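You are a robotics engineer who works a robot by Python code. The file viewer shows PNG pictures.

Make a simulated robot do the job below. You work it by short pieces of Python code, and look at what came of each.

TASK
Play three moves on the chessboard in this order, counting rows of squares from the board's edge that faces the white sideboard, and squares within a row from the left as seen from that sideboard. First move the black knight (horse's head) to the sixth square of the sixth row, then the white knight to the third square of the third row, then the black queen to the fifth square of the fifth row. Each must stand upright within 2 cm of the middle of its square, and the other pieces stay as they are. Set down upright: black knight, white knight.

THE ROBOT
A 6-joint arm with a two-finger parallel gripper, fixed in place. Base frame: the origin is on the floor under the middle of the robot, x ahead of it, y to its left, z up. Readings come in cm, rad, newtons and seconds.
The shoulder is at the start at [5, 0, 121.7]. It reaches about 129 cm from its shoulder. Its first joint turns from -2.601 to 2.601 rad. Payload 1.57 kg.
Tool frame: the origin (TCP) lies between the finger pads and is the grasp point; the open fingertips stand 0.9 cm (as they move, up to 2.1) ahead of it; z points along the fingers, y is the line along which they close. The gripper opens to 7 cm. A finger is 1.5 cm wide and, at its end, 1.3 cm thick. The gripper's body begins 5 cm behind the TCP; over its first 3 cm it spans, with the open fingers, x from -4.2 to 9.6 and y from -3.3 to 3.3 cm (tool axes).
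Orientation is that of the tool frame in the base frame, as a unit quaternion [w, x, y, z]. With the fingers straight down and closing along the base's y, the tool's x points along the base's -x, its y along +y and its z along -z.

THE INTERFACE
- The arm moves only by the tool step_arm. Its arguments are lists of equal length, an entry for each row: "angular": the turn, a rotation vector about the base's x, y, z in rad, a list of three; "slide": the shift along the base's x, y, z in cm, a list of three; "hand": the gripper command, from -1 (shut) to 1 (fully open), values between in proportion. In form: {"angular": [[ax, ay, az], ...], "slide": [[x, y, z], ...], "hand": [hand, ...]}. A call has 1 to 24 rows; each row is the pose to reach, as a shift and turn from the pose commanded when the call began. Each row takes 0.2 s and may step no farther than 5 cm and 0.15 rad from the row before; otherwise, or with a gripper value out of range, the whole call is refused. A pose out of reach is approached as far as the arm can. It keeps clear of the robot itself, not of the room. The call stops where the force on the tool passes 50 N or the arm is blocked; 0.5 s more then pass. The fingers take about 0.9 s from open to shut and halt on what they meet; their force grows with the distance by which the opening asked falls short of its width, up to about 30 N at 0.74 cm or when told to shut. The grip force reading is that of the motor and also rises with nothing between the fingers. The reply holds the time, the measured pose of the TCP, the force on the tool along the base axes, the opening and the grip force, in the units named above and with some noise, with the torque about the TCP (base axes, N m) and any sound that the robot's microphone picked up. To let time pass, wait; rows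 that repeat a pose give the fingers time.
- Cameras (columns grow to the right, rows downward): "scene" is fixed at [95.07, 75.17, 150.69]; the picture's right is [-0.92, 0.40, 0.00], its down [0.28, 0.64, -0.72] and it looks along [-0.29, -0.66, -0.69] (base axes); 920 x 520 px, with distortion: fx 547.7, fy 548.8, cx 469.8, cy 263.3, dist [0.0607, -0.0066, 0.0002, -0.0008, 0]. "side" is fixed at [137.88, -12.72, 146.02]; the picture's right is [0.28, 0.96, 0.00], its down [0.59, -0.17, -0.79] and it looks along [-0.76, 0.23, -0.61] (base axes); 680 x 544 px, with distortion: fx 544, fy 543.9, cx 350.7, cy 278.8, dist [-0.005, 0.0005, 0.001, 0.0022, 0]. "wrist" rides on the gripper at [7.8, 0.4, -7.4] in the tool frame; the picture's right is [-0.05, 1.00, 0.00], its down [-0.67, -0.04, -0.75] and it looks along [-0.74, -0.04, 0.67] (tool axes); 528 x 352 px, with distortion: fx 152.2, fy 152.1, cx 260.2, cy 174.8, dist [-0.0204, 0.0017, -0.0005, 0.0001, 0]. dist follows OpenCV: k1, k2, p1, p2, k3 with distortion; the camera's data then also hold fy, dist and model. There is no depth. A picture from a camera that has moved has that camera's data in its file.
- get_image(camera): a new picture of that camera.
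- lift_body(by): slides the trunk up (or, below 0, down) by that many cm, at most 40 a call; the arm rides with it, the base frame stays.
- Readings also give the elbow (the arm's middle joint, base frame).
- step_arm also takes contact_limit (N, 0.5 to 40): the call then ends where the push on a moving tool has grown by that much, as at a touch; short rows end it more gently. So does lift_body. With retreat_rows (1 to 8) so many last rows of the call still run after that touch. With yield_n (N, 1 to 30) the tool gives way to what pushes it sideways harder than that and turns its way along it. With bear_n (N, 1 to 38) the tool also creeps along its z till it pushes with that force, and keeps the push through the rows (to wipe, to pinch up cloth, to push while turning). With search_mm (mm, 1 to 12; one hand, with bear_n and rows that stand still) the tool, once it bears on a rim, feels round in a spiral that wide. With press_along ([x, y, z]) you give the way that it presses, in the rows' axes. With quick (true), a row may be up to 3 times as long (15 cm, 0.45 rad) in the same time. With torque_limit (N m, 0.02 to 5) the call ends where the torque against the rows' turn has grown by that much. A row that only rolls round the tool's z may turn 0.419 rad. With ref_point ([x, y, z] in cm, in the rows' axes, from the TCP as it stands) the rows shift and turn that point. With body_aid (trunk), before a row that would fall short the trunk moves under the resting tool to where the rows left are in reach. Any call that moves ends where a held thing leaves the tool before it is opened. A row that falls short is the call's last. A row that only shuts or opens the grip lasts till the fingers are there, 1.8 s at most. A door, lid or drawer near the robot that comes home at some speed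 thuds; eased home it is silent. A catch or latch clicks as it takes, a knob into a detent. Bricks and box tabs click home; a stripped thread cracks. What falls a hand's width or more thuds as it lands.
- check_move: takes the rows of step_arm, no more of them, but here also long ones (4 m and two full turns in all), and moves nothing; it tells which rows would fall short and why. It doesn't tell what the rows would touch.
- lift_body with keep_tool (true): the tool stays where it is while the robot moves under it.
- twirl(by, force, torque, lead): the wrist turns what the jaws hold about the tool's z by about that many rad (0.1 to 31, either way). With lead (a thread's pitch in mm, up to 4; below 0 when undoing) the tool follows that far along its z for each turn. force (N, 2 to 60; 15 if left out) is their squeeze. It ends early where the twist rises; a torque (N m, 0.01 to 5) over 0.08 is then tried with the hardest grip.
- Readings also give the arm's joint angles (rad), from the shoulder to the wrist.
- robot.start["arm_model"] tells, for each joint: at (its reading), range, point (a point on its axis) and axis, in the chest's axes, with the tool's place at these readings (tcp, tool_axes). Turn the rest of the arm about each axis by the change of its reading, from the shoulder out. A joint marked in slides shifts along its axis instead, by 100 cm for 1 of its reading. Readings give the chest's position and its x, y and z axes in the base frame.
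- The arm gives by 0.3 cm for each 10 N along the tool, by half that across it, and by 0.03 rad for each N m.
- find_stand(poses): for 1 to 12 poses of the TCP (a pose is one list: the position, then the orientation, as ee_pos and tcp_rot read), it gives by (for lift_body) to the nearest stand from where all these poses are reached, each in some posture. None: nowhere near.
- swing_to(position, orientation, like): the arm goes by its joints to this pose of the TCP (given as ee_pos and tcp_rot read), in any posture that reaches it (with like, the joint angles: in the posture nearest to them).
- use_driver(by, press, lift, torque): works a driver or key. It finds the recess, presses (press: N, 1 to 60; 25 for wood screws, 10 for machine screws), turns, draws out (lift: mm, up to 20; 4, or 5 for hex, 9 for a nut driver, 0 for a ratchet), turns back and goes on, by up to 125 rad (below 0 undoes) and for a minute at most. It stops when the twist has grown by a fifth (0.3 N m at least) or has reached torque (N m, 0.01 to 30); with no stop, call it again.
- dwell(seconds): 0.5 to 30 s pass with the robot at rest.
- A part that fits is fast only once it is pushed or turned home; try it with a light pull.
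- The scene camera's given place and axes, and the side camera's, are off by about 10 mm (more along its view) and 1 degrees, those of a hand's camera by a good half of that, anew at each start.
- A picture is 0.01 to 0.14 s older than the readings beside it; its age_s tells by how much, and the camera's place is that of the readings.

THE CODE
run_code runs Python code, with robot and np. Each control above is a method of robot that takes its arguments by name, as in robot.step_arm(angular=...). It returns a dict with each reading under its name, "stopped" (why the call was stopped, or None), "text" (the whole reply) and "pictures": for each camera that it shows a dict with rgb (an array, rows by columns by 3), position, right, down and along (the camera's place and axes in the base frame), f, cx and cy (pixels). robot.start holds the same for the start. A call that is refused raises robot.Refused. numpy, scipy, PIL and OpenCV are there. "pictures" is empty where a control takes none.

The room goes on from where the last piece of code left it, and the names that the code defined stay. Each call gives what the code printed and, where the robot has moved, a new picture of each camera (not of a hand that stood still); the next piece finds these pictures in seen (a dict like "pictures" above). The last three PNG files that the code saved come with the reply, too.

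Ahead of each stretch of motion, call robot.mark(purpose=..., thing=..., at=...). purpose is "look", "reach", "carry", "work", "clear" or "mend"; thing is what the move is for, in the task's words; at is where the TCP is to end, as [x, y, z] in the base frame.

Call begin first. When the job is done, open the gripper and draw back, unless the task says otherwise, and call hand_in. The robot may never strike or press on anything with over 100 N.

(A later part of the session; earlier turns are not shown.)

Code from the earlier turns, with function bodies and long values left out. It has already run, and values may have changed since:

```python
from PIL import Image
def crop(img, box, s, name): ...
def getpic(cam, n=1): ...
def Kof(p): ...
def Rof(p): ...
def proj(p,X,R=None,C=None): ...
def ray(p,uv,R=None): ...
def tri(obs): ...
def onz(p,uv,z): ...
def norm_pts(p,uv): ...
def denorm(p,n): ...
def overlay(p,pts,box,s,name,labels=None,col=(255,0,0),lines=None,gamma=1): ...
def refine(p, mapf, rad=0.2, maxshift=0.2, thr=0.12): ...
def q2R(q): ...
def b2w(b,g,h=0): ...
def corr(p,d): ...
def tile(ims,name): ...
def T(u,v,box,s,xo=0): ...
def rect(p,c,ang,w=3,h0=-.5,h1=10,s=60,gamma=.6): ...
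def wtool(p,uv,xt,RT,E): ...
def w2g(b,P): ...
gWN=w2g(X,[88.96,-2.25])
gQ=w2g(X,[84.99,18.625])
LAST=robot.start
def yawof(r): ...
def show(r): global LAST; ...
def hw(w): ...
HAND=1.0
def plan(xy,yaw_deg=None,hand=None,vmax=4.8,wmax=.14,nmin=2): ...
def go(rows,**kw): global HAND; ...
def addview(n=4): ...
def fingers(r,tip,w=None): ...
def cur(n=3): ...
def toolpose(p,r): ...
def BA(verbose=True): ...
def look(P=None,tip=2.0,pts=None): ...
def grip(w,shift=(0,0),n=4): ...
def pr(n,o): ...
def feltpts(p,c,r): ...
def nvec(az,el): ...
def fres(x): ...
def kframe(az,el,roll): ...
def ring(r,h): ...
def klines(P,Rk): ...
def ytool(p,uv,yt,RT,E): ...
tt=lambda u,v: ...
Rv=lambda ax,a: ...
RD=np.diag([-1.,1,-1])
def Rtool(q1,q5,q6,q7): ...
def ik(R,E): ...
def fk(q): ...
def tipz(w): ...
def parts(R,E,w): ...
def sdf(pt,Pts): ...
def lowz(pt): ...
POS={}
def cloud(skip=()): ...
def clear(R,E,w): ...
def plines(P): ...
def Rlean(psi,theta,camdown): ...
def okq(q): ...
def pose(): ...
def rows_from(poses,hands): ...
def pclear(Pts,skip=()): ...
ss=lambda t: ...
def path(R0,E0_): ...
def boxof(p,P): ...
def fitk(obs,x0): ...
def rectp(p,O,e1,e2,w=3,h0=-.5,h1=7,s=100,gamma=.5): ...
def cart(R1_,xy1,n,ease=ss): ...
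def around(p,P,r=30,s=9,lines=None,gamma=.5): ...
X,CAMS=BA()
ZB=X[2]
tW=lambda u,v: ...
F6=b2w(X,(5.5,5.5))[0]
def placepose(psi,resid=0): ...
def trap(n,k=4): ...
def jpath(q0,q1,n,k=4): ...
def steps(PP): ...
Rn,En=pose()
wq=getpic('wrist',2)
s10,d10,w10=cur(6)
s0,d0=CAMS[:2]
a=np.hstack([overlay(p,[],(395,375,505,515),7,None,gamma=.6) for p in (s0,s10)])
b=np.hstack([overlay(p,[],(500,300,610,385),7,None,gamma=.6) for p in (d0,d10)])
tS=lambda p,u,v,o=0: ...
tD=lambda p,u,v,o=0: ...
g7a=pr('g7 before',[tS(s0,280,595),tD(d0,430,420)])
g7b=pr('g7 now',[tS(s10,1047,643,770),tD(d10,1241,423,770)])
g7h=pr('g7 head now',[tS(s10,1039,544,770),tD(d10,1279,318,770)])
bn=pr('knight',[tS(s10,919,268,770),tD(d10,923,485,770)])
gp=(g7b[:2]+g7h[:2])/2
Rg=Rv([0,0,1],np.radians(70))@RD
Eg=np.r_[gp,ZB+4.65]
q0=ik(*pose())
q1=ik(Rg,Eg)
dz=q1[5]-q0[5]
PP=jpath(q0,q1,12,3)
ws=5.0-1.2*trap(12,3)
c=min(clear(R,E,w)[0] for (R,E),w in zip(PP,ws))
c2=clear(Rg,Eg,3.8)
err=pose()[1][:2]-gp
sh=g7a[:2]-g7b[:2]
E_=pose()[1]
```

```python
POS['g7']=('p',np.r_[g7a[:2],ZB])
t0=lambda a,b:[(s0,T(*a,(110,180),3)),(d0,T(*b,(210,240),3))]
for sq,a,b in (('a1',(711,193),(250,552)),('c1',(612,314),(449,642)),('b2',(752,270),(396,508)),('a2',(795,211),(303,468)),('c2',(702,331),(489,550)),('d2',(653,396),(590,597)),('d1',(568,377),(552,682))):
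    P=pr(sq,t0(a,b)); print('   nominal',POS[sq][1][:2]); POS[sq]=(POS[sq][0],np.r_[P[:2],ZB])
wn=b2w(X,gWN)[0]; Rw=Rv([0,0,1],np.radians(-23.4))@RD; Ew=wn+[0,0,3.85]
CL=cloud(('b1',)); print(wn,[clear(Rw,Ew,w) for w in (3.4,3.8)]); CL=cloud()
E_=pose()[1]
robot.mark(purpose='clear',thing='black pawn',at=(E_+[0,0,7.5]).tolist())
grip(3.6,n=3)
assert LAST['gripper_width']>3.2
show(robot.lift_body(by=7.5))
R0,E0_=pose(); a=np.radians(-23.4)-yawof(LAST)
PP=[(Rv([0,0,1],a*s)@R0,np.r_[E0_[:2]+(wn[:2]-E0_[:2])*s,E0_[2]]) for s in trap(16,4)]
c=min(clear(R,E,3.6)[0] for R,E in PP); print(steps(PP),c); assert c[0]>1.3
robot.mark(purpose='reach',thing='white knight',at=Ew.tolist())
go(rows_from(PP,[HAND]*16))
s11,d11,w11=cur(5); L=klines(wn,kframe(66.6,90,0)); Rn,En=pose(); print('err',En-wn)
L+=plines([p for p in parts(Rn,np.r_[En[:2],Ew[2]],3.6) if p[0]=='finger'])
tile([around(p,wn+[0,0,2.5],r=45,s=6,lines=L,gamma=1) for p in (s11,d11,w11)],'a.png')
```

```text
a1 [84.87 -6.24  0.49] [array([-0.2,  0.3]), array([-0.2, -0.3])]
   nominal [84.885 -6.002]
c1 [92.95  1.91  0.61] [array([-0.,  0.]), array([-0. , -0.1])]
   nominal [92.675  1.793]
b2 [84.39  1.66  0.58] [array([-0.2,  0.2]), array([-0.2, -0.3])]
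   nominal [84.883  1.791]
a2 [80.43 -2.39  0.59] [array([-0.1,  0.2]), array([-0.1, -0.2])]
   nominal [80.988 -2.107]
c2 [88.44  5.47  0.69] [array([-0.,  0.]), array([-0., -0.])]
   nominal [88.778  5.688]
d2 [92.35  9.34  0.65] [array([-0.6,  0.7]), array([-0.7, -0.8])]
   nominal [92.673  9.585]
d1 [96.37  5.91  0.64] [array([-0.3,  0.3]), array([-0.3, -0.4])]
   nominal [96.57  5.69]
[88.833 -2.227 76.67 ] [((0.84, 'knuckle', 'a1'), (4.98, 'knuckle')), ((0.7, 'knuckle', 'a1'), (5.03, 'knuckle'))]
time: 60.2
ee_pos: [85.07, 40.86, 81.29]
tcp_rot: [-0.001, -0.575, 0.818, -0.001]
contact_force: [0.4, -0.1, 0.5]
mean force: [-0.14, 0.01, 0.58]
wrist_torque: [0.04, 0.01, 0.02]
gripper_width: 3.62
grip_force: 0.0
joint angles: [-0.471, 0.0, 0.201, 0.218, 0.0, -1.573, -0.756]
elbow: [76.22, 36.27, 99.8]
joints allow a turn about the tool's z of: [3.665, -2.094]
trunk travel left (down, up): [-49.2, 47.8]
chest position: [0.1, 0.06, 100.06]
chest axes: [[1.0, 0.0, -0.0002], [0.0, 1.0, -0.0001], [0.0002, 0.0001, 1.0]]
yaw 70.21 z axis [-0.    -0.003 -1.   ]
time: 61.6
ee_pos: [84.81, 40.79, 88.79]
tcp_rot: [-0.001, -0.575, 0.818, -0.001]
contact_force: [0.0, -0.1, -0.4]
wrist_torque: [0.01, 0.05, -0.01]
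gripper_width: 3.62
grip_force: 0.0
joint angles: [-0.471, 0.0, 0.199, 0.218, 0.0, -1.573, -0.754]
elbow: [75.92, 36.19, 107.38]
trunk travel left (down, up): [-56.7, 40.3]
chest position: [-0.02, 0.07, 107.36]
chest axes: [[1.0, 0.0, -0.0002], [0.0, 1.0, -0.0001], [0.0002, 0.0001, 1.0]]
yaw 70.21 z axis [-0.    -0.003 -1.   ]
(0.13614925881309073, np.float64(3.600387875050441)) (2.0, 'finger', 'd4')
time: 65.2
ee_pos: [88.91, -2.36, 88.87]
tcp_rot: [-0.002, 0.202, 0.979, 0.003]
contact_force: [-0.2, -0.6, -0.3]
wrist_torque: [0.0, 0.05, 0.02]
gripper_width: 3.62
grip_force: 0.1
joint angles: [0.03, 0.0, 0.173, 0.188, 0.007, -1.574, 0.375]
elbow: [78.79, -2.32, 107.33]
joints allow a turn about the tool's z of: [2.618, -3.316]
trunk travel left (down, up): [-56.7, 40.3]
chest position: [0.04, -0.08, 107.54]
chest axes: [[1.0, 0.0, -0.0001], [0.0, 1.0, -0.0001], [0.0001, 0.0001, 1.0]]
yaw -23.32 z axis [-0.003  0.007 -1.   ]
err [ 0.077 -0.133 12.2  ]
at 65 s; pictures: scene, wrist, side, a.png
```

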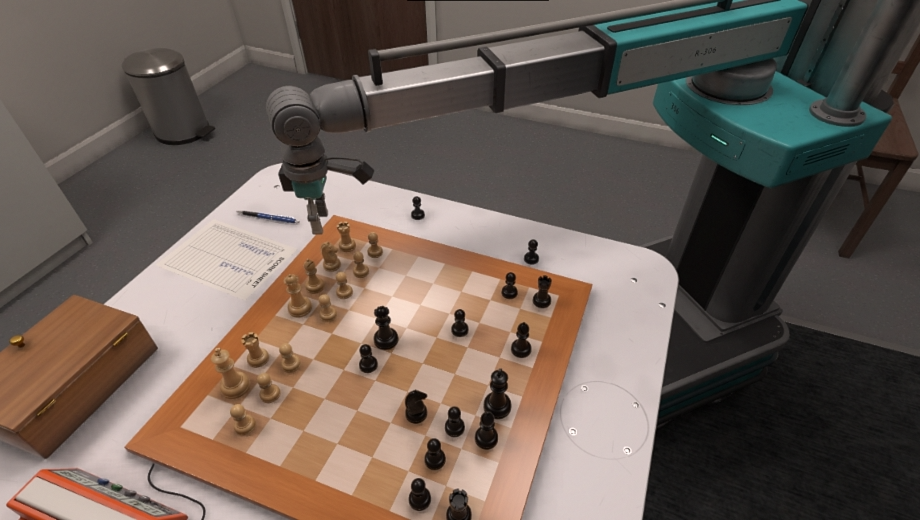

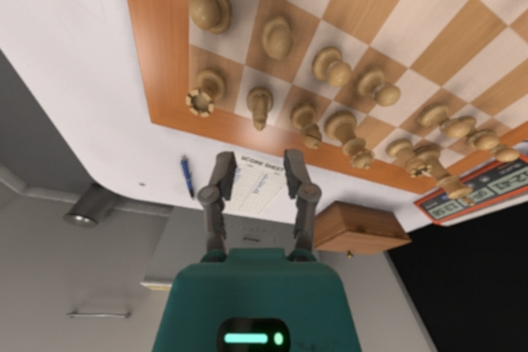

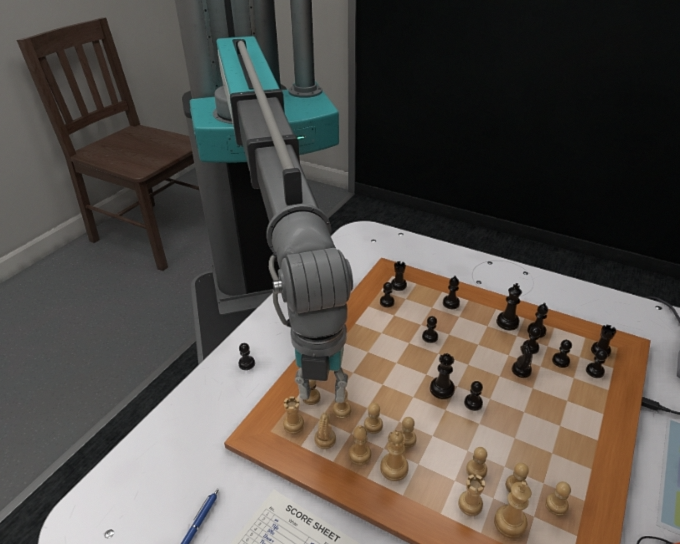

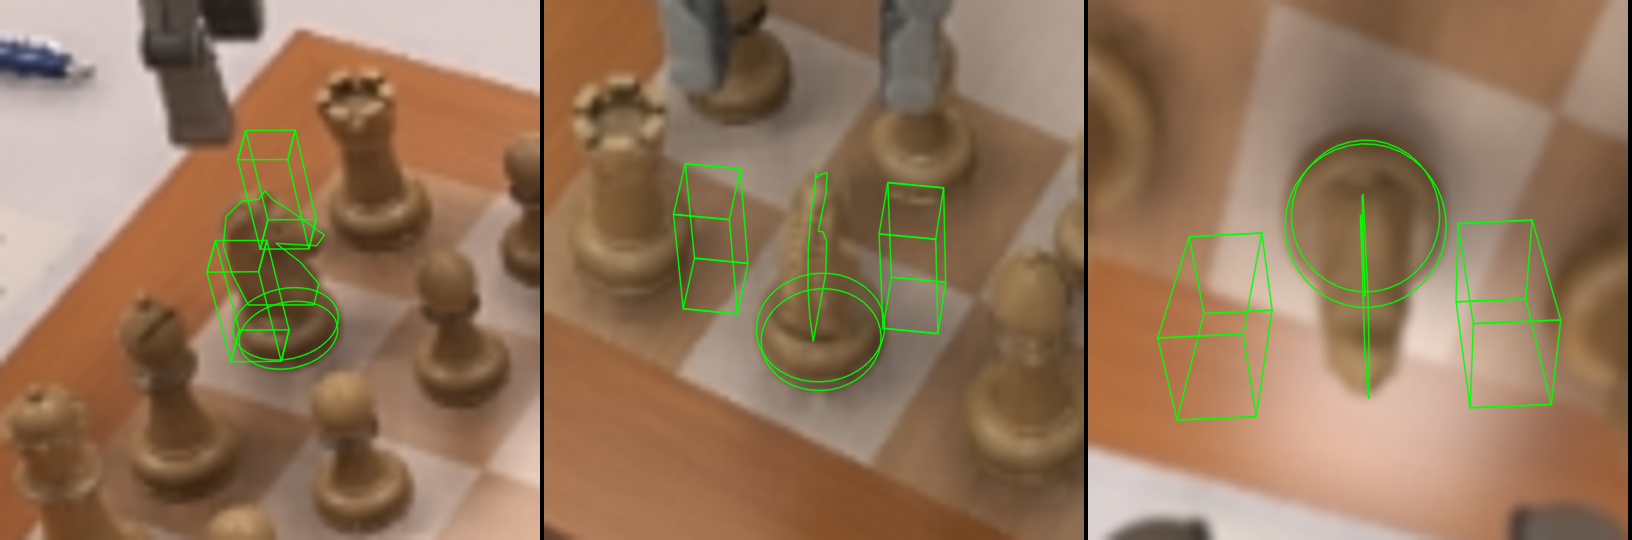

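```python
CL=cloud(('b1',)); print([clear(Rn,np.r_[En[:2],z],3.62)[0] for z in (84,82,Ew[2])])
show(robot.lift_body(by=float(Ew[2]-88.83)))
_=look(tip=1.9,pts=np.array([wn,wn+[0,0,5]]))
```

```text
[(1.22, 'finger', 'a1'), (1.1, 'knuckle', 'a1'), (0.77, 'knuckle', 'a1')]
time: 66.4
ee_pos: [89.1, -2.35, 80.46]
tcp_rot: [-0.002, 0.201, 0.98, 0.003]
contact_force: [0.6, -1.1, -0.5]
wrist_torque: [0.02, 0.02, -0.03]
gripper_width: 3.62
grip_force: 0.0
joint angles: [0.03, 0.0, 0.173, 0.188, 0.007, -1.574, 0.374]
elbow: [79.37, -2.06, 98.96]
trunk travel left (down, up): [-48.4, 48.6]
chest position: [0.03, 0.04, 99.06]
chest axes: [[1.0, 0.0, -0.0005], [0.0, 1.0, -0.0001], [0.0005, 0.0001, 1.0]]
yaw -23.18 z axis [-0.003  0.007 -1.   ]
at 66 s; pictures: scene, wrist, side, a.png, b.png
```

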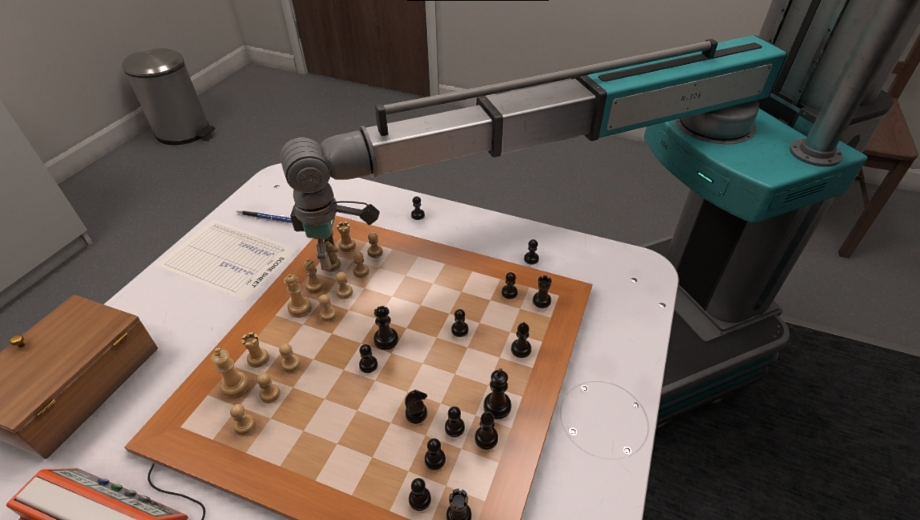

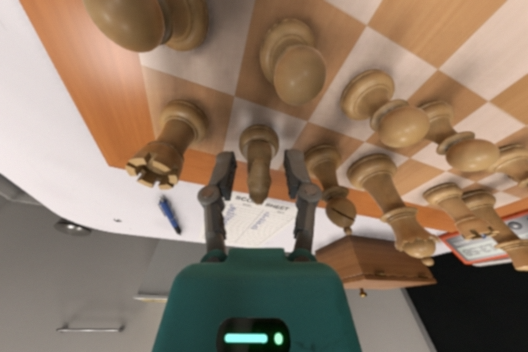

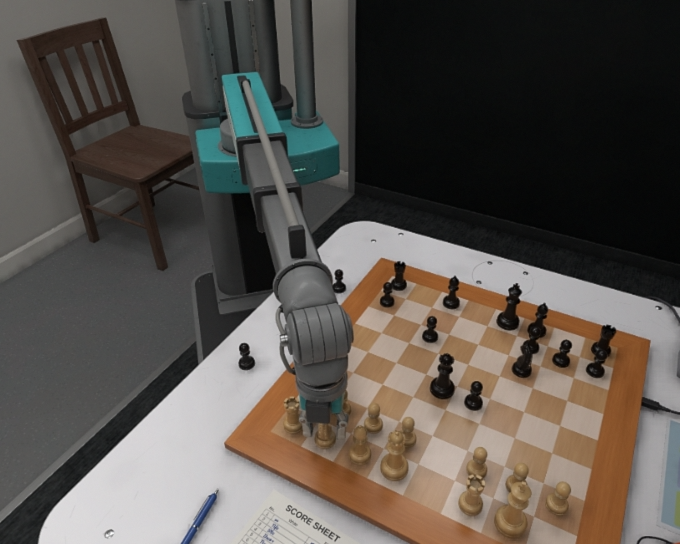

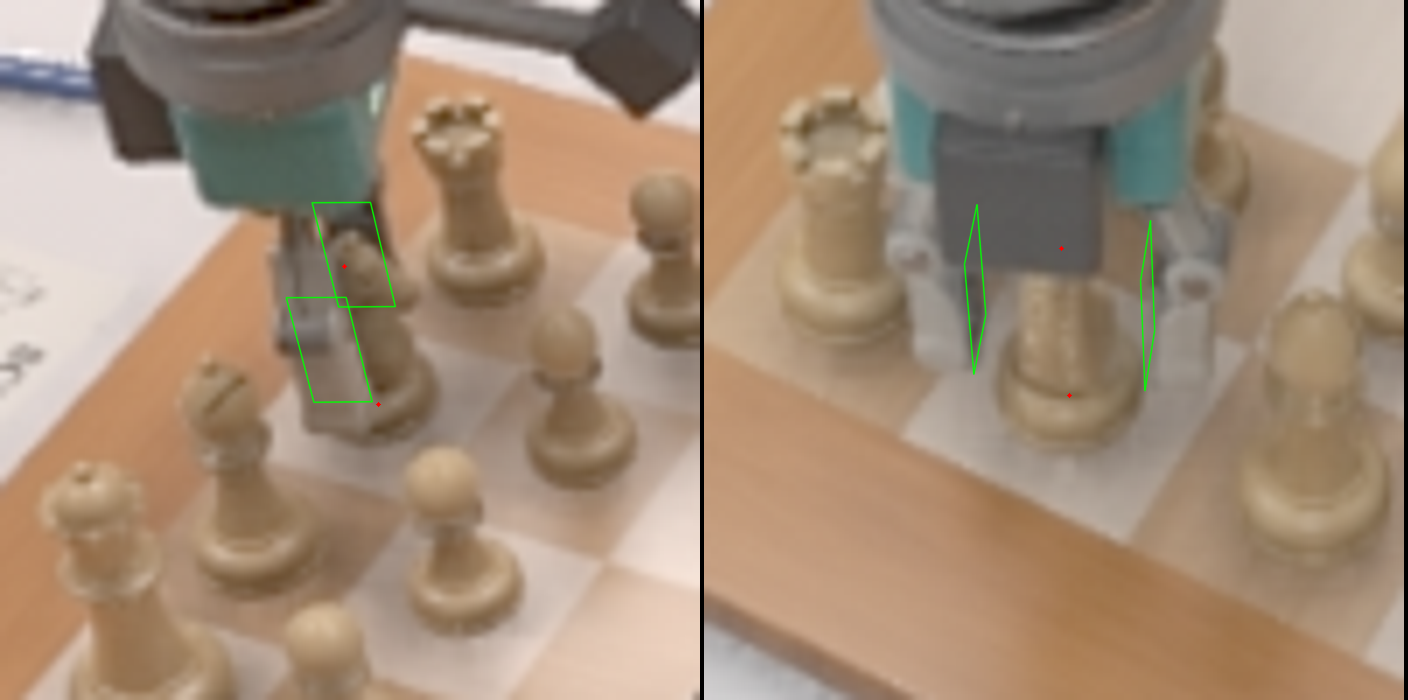

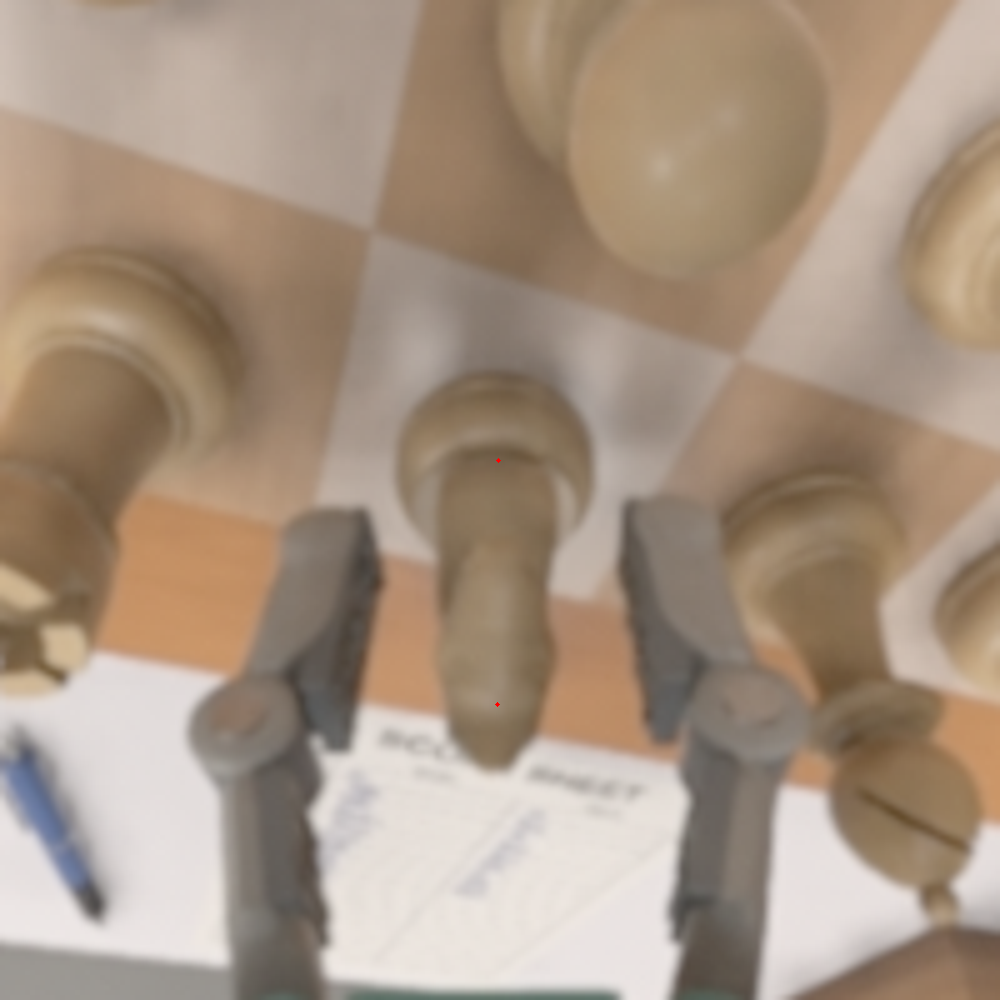

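```python
a=np.radians(156.6)
grip(1.22,(0.2*np.cos(a),0.2*np.sin(a)),n=3)
assert LAST['grip_force']>10 and LAST['gripper_width']>1.5
wa=getpic('wrist',3); EG=pose()[1]; offs=np.array([88.83,-2.27])-wn[:2]
C3=b2w(X,(2.5,2.5))[0]; dst=C3[:2]+offs
robot.mark(purpose='carry',thing='white knight',at=[float(dst[0]),float(dst[1]),float(EG[2])])
show(robot.lift_body(by=6.5))
wb=getpic('wrist',3)
tile([overlay(p,[],(205,110,315,230),6,None) for p in (wa,wb)],'a.png')
```

```text
time: 67.9
ee_pos: [88.76, -2.22, 80.61]
tcp_rot: [-0.002, 0.201, 0.98, 0.002]
contact_force: [-0.3, -0.6, 0.9]
wrist_torque: [0.04, 0.0, -0.05]
gripper_width: 1.72
grip_force: 14.4
joint angles: [0.028, 0.0, 0.171, 0.187, 0.005, -1.574, 0.375]
elbow: [78.87, -2.14, 99.01]
joints allow a turn about the tool's z of: [2.618, -3.316]
trunk travel left (down, up): [-48.4, 48.6]
chest position: [0.12, 0.08, 99.16]
chest axes: [[1.0, 0.0, -0.0001], [0.0, 1.0, 0.0], [0.0001, 0.0, 1.0]]
yaw -23.18 z axis [-0.003  0.005 -1.   ]
time: 69.3
ee_pos: [88.82, -2.27, 87.11]
tcp_rot: [-0.002, 0.201, 0.98, 0.002]
contact_force: [0.5, -0.9, -0.5]
wrist_torque: [0.0, 0.0, -0.04]
gripper_width: 1.72
grip_force: 15.0
joint angles: [0.028, 0.0, 0.171, 0.187, 0.005, -1.574, 0.375]
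elbow: [78.92, -2.29, 105.56]
trunk travel left (down, up): [-54.9, 42.1]
chest position: [0.0, 0.01, 105.64]
chest axes: [[1.0, 0.0, -0.0001], [0.0, 1.0, 0.0], [0.0001, 0.0, 1.0]]
yaw -23.18 z axis [-0.003  0.005 -1.   ]
at 69 s; pictures: scene, wrist, side, a.png
```

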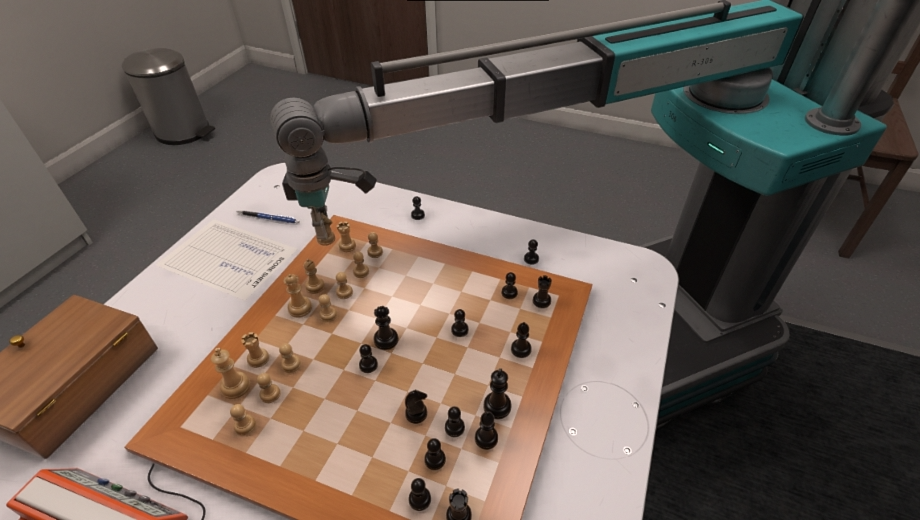

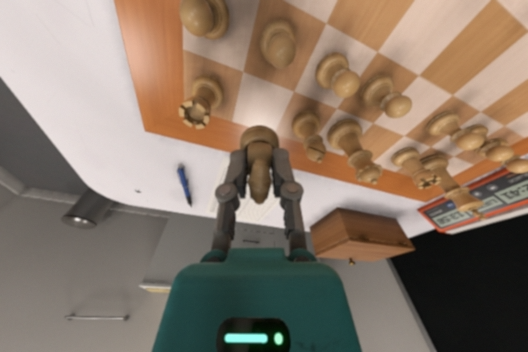

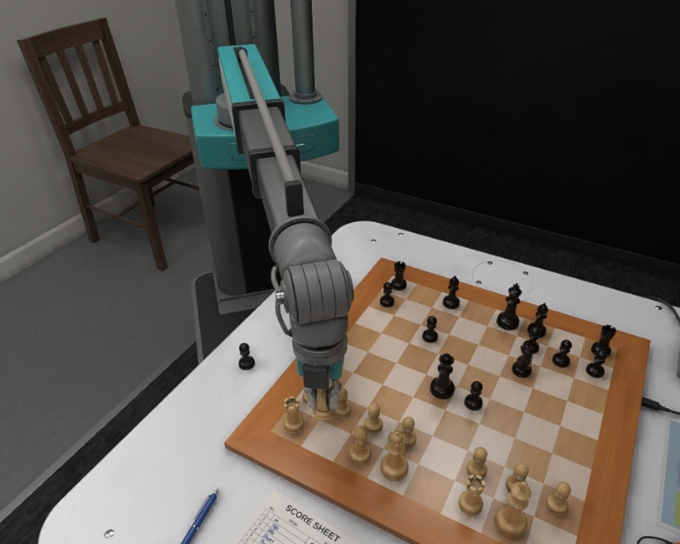

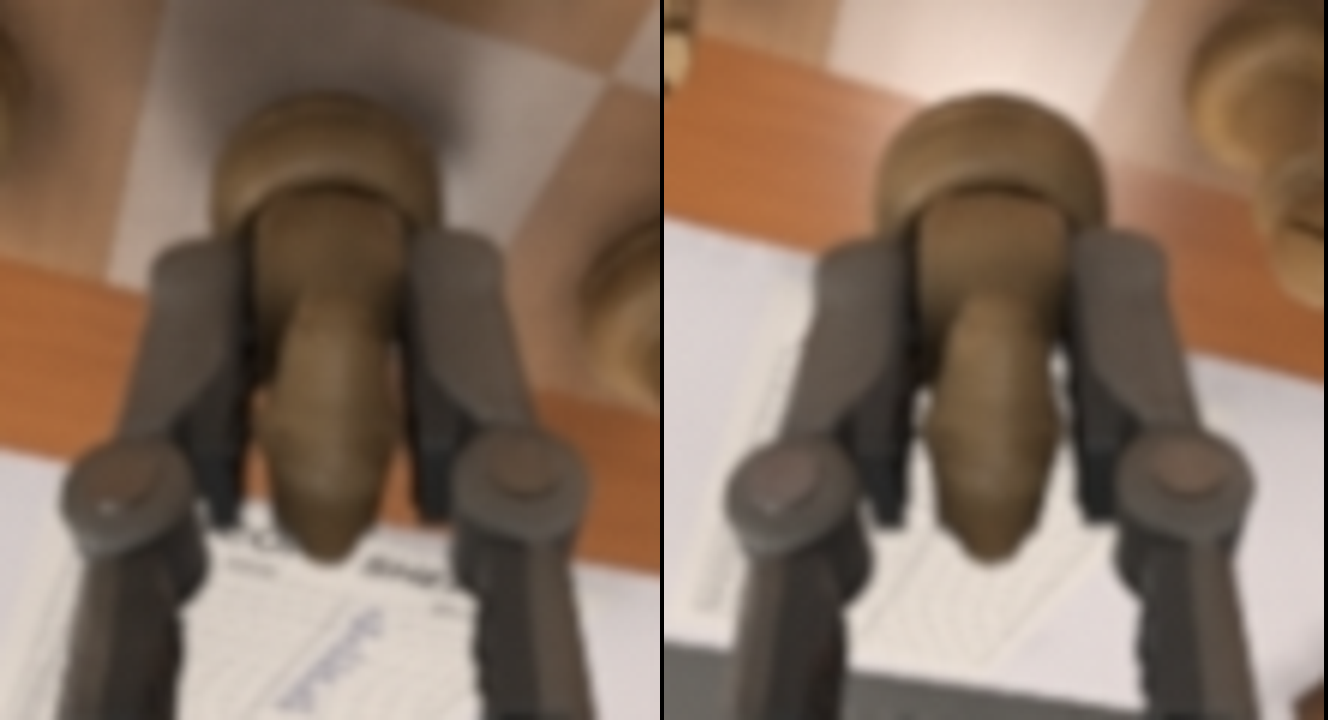

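```python
del POS['b1']; CL=cloud(); Rn,En=pose(); print(clear(Rn,np.r_[dst,EG[2]],3.8))
go(plan(dst,vmax=2.0))
assert LAST['stopped'] is None and LAST['gripper_width']>1.6
show(robot.lift_body(by=-6.7,contact_limit=2.5))
_=look(tip=2.05,pts=np.array([C3]))
```

```text
((3.04, 'finger', 'c2'), (5.11, 'knuckle'))
time: 71.8
ee_pos: [84.82, 9.69, 87.19]
tcp_rot: [-0.002, 0.201, 0.98, 0.002]
contact_force: [-0.1, 0.8, -0.7]
wrist_torque: [0.02, 0.0, -0.04]
gripper_width: 1.72
grip_force: 14.6
joint angles: [-0.119, 0.0, 0.155, 0.169, 0.007, -1.573, 0.522]
elbow: [75.18, 8.39, 105.63]
joints allow a turn about the tool's z of: [2.443, -3.491]
trunk travel left (down, up): [-54.9, 42.1]
chest position: [-0.01, 0.01, 105.64]
chest axes: [[1.0, 0.0, -0.0001], [0.0, 1.0, 0.0], [0.0001, 0.0, 1.0]]
yaw -23.18 z axis [-0.003  0.005 -1.   ]
time: 76.5
ee_pos: [84.74, 9.5, 80.54]
tcp_rot: [-0.002, 0.201, 0.98, 0.002]
contact_force: [0.2, 0.2, 5.3]
wrist_torque: [-0.02, 0.05, -0.01]
gripper_width: 1.72
grip_force: 13.9
joint angles: [-0.119, 0.0, 0.155, 0.169, 0.007, -1.574, 0.522]
elbow: [75.35, 8.22, 99.05]
trunk travel left (down, up): [-48.4, 48.6]
chest position: [0.11, -0.08, 99.16]
chest axes: [[1.0, 0.0, 0.0002], [0.0, 1.0, 0.0], [-0.0002, 0.0, 1.0]]
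stopped: the force on the tool changed by as much as was asked; the commanded pose is now the measured one
yaw -23.18 z axis [-0.003  0.005 -1.   ]
at 77 s; pictures: scene, wrist, side, a.png, b.png
```

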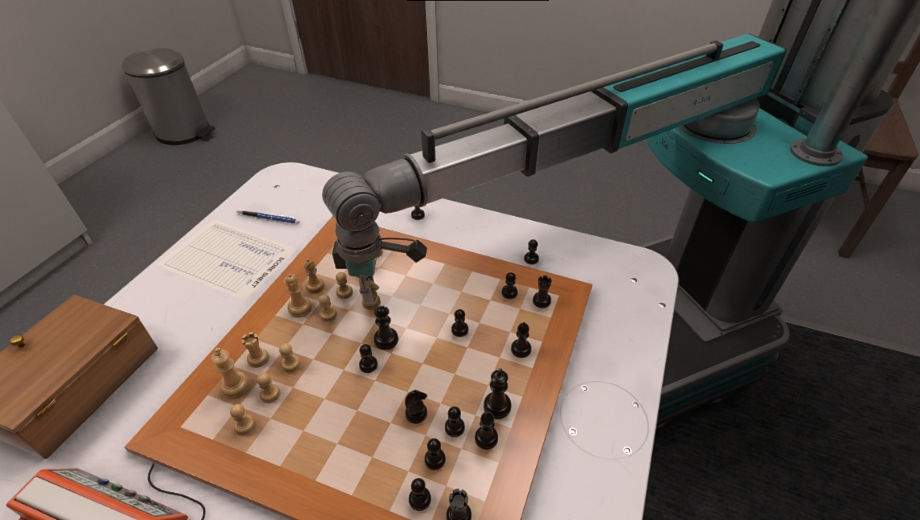

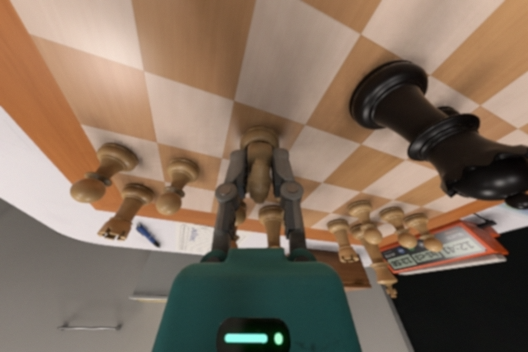

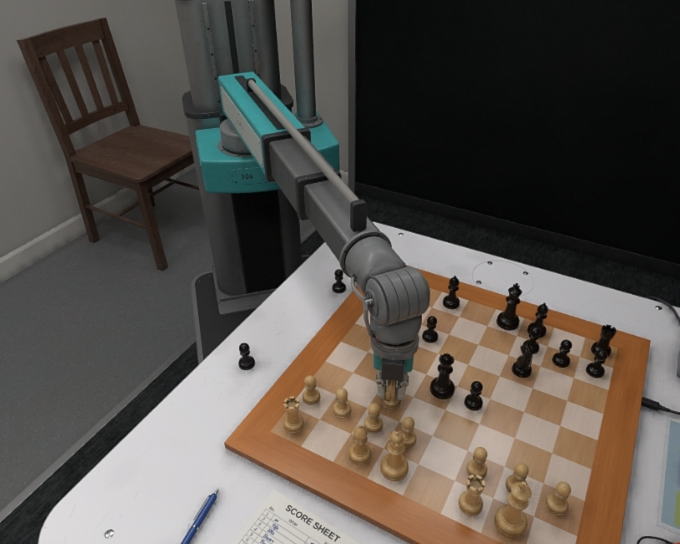

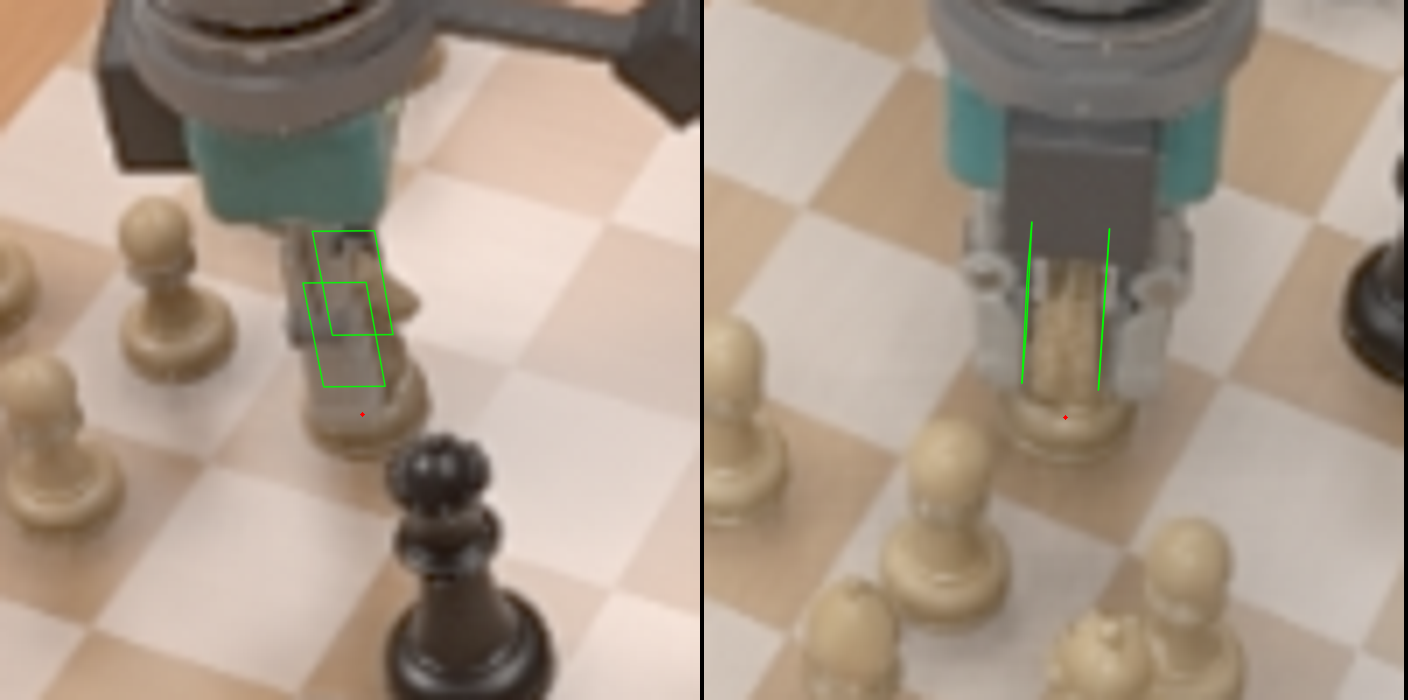

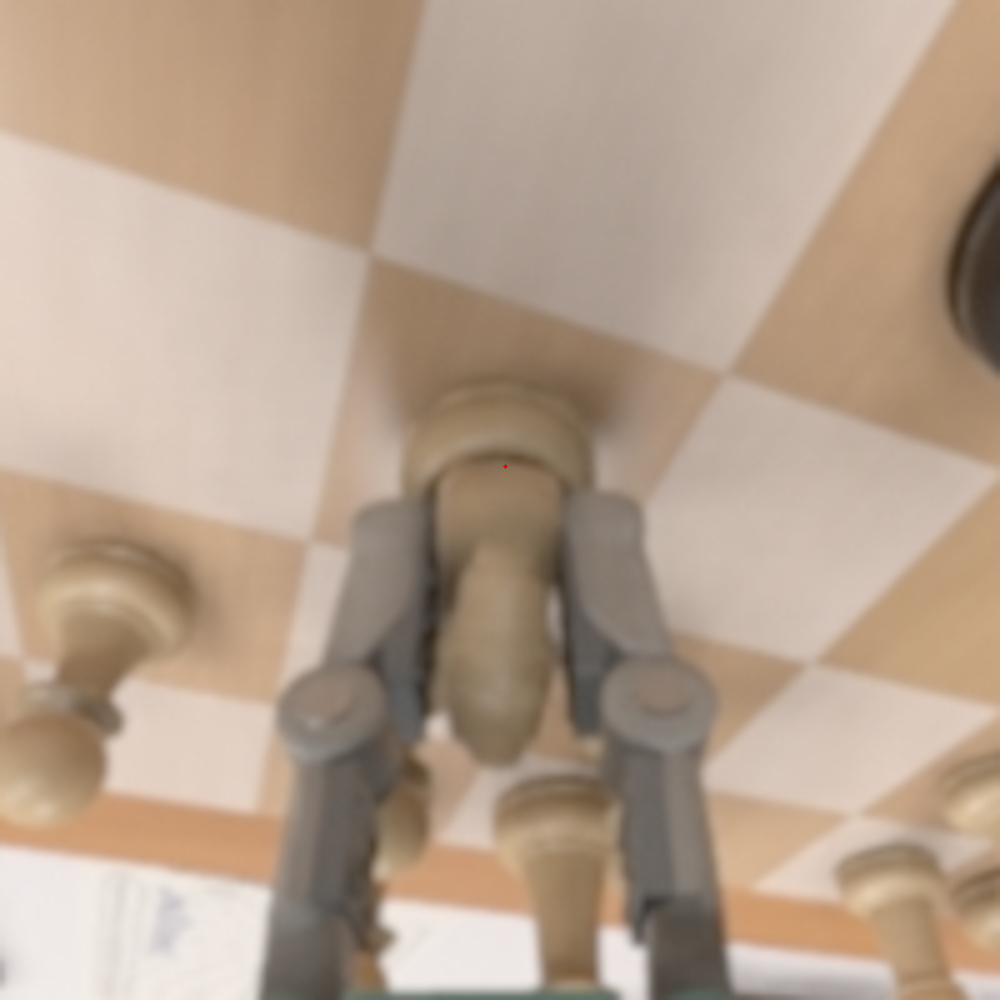

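```python
E_=pose()[1]; POS['c3']=('n',C3.copy()); qn=b2w(X,gQ)[0]; E5=b2w(X,(4.5,4.5))[0]
CL=cloud(('d4',)); print(clear(pose()[0],qn+[0,0,6.45],4.2),clear(pose()[0],E5+[0,0,6.45],4.2))
robot.mark(purpose='clear',thing='white knight',at=(E_+[0,0,7.8]).tolist())
grip(4.2,n=3); assert LAST['gripper_width']>3.8
show(robot.lift_body(by=7.8))
robot.mark(purpose='reach',thing='black queen',at=(qn+[0,0,6.45]).tolist())
go(plan(qn,vmax=2.8))
err=pose()[1][:2]-qn[:2]; print('err',err); assert np.linalg.norm(err)<.4
show(robot.lift_body(by=float(ZB+6.45-LAST['ee_pos'][2])))
_=look(tip=1.86,pts=np.array([qn,qn+[0,0,5.1],qn+[0,0,7.3]])); print(qn)
```

```text
((1.25, 'finger', 'e4'), (7.67, 'knuckle')) ((2.87, 'finger', 'f6'), (7.67, 'knuckle'))
time: 78.5
ee_pos: [84.77, 9.5, 80.51]
tcp_rot: [-0.003, 0.201, 0.98, 0.002]
contact_force: [0.0, -0.4, 0.7]
mean force: [0.06, -0.01, 0.53]
wrist_torque: [0.04, 0.02, 0.05]
gripper_width: 4.19
grip_force: 0.1
joint angles: [-0.119, 0.0, 0.155, 0.169, 0.005, -1.574, 0.522]
elbow: [75.35, 8.22, 99.05]
joints allow a turn about the tool's z of: [2.443, -3.491]
trunk travel left (down, up): [-48.3, 48.7]
chest position: [0.14, -0.08, 99.16]
chest axes: [[1.0, 0.0, -0.0001], [0.0, 1.0, 0.0], [0.0001, 0.0, 1.0]]
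yaw -23.18 z axis [-0.005  0.005 -1.   ]
time: 80.0
ee_pos: [84.86, 9.74, 88.39]
tcp_rot: [-0.003, 0.201, 0.98, 0.002]
contact_force: [-0.5, 0.5, -1.0]
wrist_torque: [0.0, -0.01, 0.03]
gripper_width: 4.19
grip_force: 0.1
joint angles: [-0.119, 0.0, 0.155, 0.169, 0.005, -1.574, 0.522]
elbow: [75.07, 8.29, 106.55]
trunk travel left (down, up): [-56.1, 40.9]
chest position: [0.04, 0.04, 106.92]
chest axes: [[1.0, 0.0, -0.0002], [0.0, 1.0, 0.0], [0.0002, 0.0, 1.0]]
yaw -23.18 z axis [-0.005  0.005 -1.   ]
time: 81.4
ee_pos: [84.98, 18.63, 88.21]
tcp_rot: [-0.001, 0.2, 0.98, 0.001]
contact_force: [0.0, 0.1, 0.1]
wrist_torque: [0.02, -0.04, 0.0]
gripper_width: 4.19
grip_force: 0.0
joint angles: [-0.227, 0.0, 0.164, 0.178, 0.005, -1.574, 0.63]
elbow: [75.48, 16.43, 106.63]
joints allow a turn about the tool's z of: [2.269, -3.491]
trunk travel left (down, up): [-56.1, 40.9]
chest position: [0.04, 0.04, 106.92]
chest axes: [[1.0, 0.0, -0.0002], [0.0, 1.0, 0.0], [0.0002, 0.0, 1.0]]
yaw -23.07 z axis [-0.002  0.002 -1.   ]
err [0.098 0.072]
time: 82.3
ee_pos: [84.88, 18.5, 83.12]
tcp_rot: [-0.003, 0.201, 0.98, 0.002]
contact_force: [-0.3, 0.9, -0.2]
wrist_torque: [-0.01, -0.02, 0.01]
gripper_width: 4.19
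grip_force: 0.0
joint angles: [-0.227, 0.0, 0.164, 0.178, 0.007, -1.574, 0.63]
elbow: [75.33, 16.14, 101.67]
trunk travel left (down, up): [-51.1, 45.9]
chest position: [0.0, 0.01, 101.81]
chest axes: [[1.0, 0.0, -0.0002], [0.0, 1.0, -0.0001], [0.0002, 0.0001, 1.0]]
yaw -23.18 z axis [-0.005  0.005 -1.   ]
[84.882 18.558 76.67 ]
at 82 s; pictures: scene, wrist, side, a.png, b.png
```

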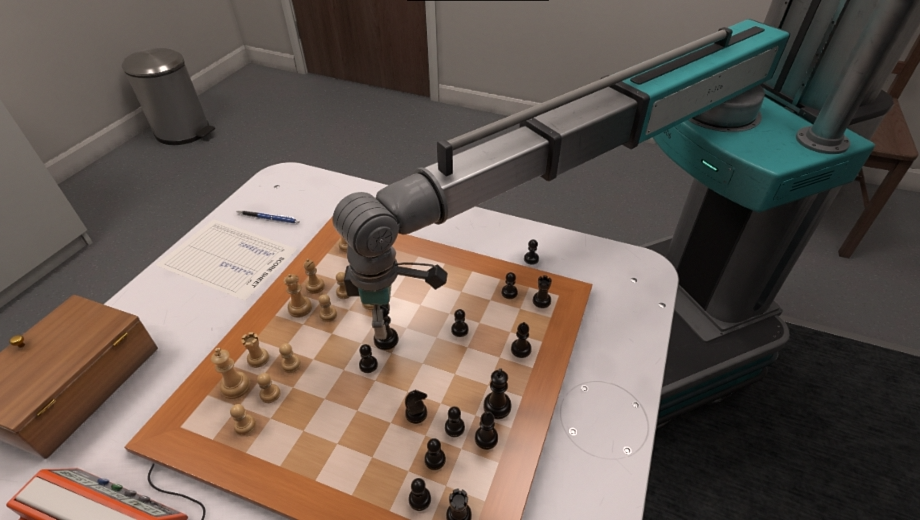

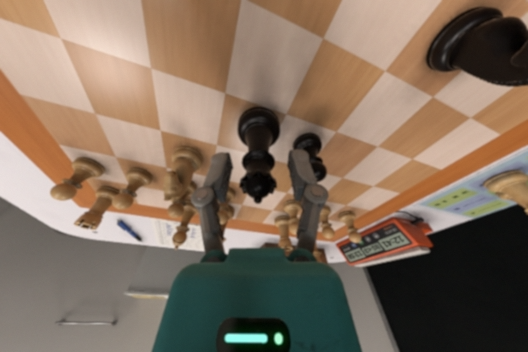

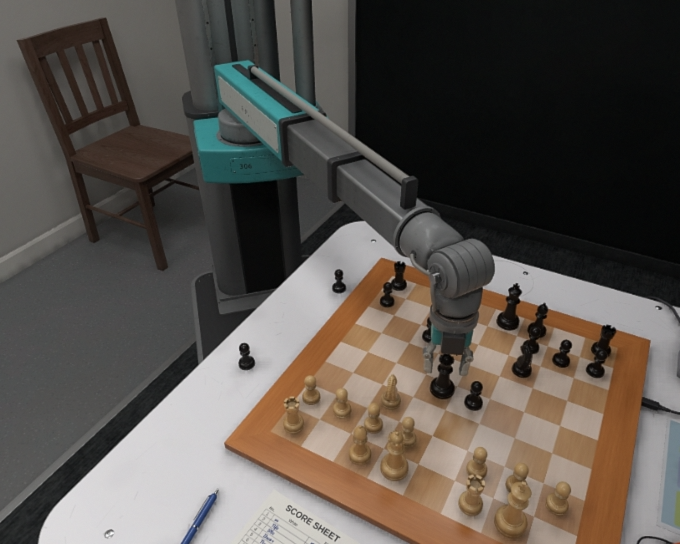

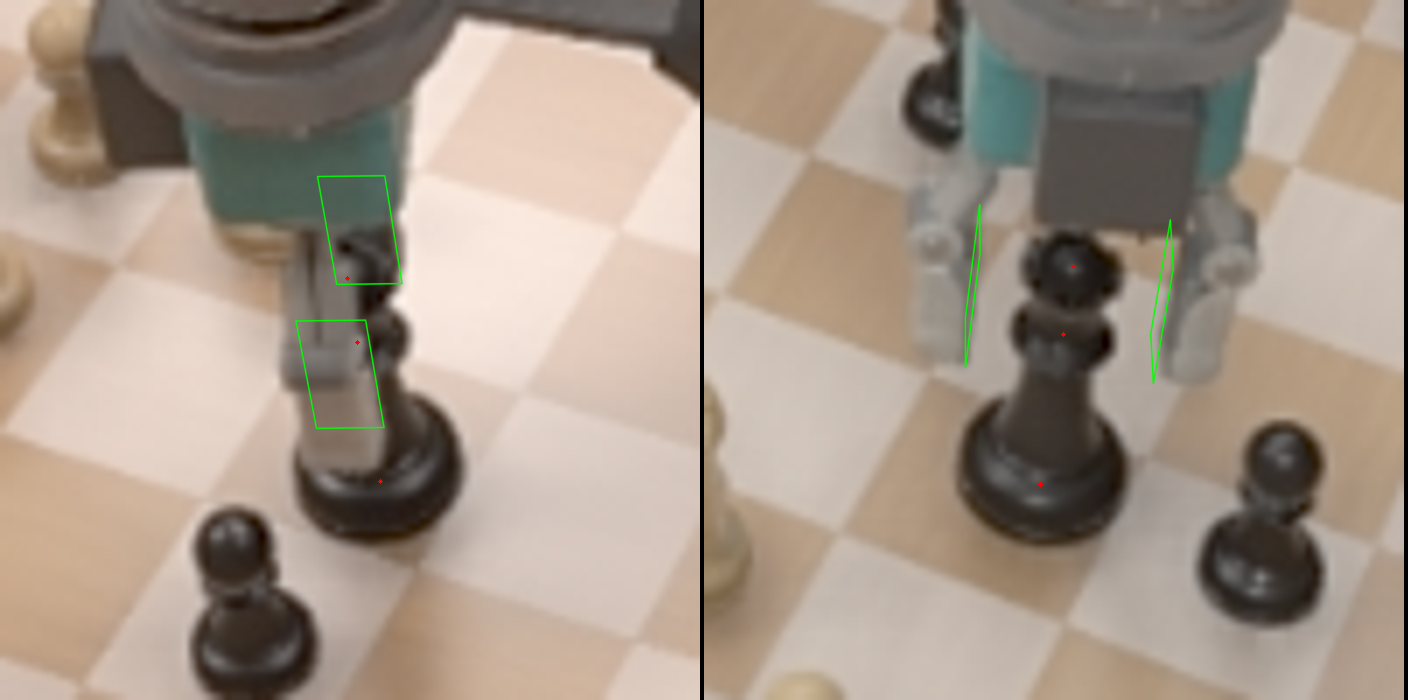

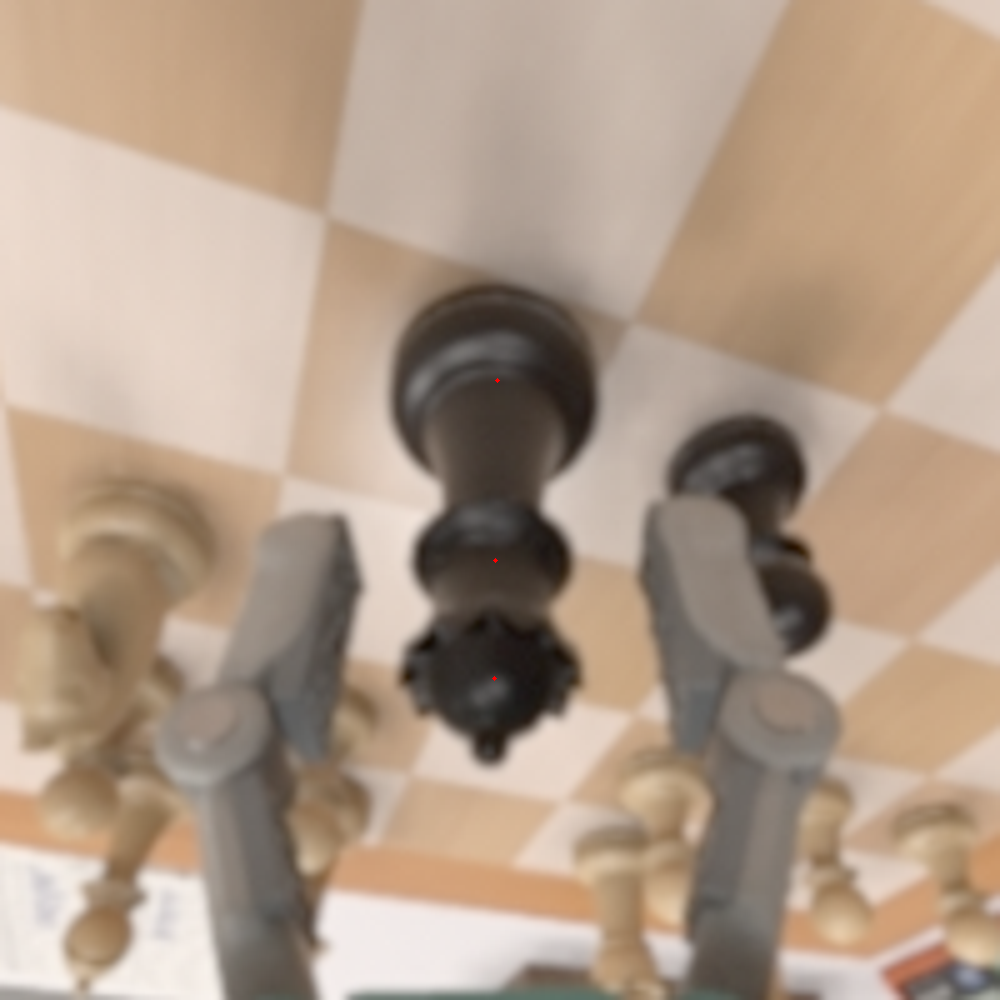

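```python
grip(1.65,n=3)
assert LAST['grip_force']>10 and LAST['gripper_width']>1.9
EG=pose()[1]
robot.mark(purpose='carry',thing='black queen',at=[float(E5[0]),float(E5[1]),float(EG[2])])
show(robot.lift_body(by=1.8))
assert LAST['stopped'] is None and LAST['gripper_width']>1.9
go(plan(E5,vmax=1.7))
assert LAST['stopped'] is None and LAST['gripper_width']>1.9
show(robot.lift_body(by=-2.0,contact_limit=2.5))
_=look(tip=2.05,pts=np.array([E5]))
```

```text
time: 83.9
ee_pos: [84.83, 18.47, 83.24]
tcp_rot: [-0.003, 0.201, 0.98, 0.002]
contact_force: [-0.6, 0.5, 0.7]
mean force: [-0.21, -0.14, 0.35]
wrist_torque: [-0.01, 0.06, -0.02]
gripper_width: 2.45
grip_force: 20.3
joint angles: [-0.227, 0.0, 0.164, 0.178, 0.005, -1.574, 0.63]
elbow: [75.23, 16.28, 101.7]
joints allow a turn about the tool's z of: [2.269, -3.491]
trunk travel left (down, up): [-51.1, 45.9]
chest position: [0.0, -0.01, 101.98]
chest axes: [[1.0, 0.0, 0.0], [0.0, 1.0, 0.0], [0.0, 0.0, 1.0]]
yaw -23.18 z axis [-0.005  0.005 -1.   ]
time: 84.8
ee_pos: [84.84, 18.49, 85.04]
tcp_rot: [-0.003, 0.201, 0.98, 0.002]
contact_force: [-0.3, 0.7, -0.8]
wrist_torque: [0.02, 0.01, -0.04]
gripper_width: 2.45
grip_force: 20.7
joint angles: [-0.227, 0.0, 0.162, 0.178, 0.007, -1.574, 0.63]
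elbow: [75.17, 16.23, 103.3]
trunk travel left (down, up): [-52.9, 44.1]
chest position: [-0.07, 0.06, 103.62]
chest axes: [[1.0, 0.0, -0.0002], [0.0, 1.0, 0.0], [0.0002, 0.0, 1.0]]
yaw -23.18 z axis [-0.005  0.005 -1.   ]
time: 86.6
ee_pos: [84.92, 25.14, 84.99]
tcp_rot: [-0.003, 0.201, 0.98, 0.002]
contact_force: [-0.2, 0.4, -0.2]
wrist_torque: [0.02, 0.0, 0.01]
gripper_width: 2.45
grip_force: 20.5
joint angles: [-0.304, 0.0, 0.173, 0.187, 0.007, -1.574, 0.707]
elbow: [75.28, 22.03, 103.26]
joints allow a turn about the tool's z of: [2.269, -3.665]
trunk travel left (down, up): [-52.9, 44.1]
chest position: [-0.07, 0.07, 103.64]
chest axes: [[1.0, 0.0, -0.0002], [0.0, 1.0, -0.0001], [0.0002, 0.0001, 1.0]]
yaw -23.18 z axis [-0.005  0.005 -1.   ]
time: 88.6
ee_pos: [84.7, 25.1, 83.28]
tcp_rot: [-0.002, 0.199, 0.98, 0.002]
contact_force: [0.2, -0.2, 5.3]
wrist_torque: [-0.01, 0.0, -0.04]
gripper_width: 2.45
grip_force: 20.5
joint angles: [-0.304, 0.0, 0.171, 0.185, 0.007, -1.573, 0.707]
elbow: [75.4, 21.85, 101.5]
trunk travel left (down, up): [-51.1, 45.9]
chest position: [-0.08, 0.08, 101.86]
chest axes: [[1.0, 0.0, 0.0002], [0.0, 1.0, 0.0001], [-0.0002, -0.0001, 1.0]]
stopped: the force on the tool changed by as much as was asked; the commanded pose is now the measured one
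yaw -22.96 z axis [-0.003  0.005 -1.   ]
at 89 s; pictures: scene, wrist, side, a.png, b.png
```

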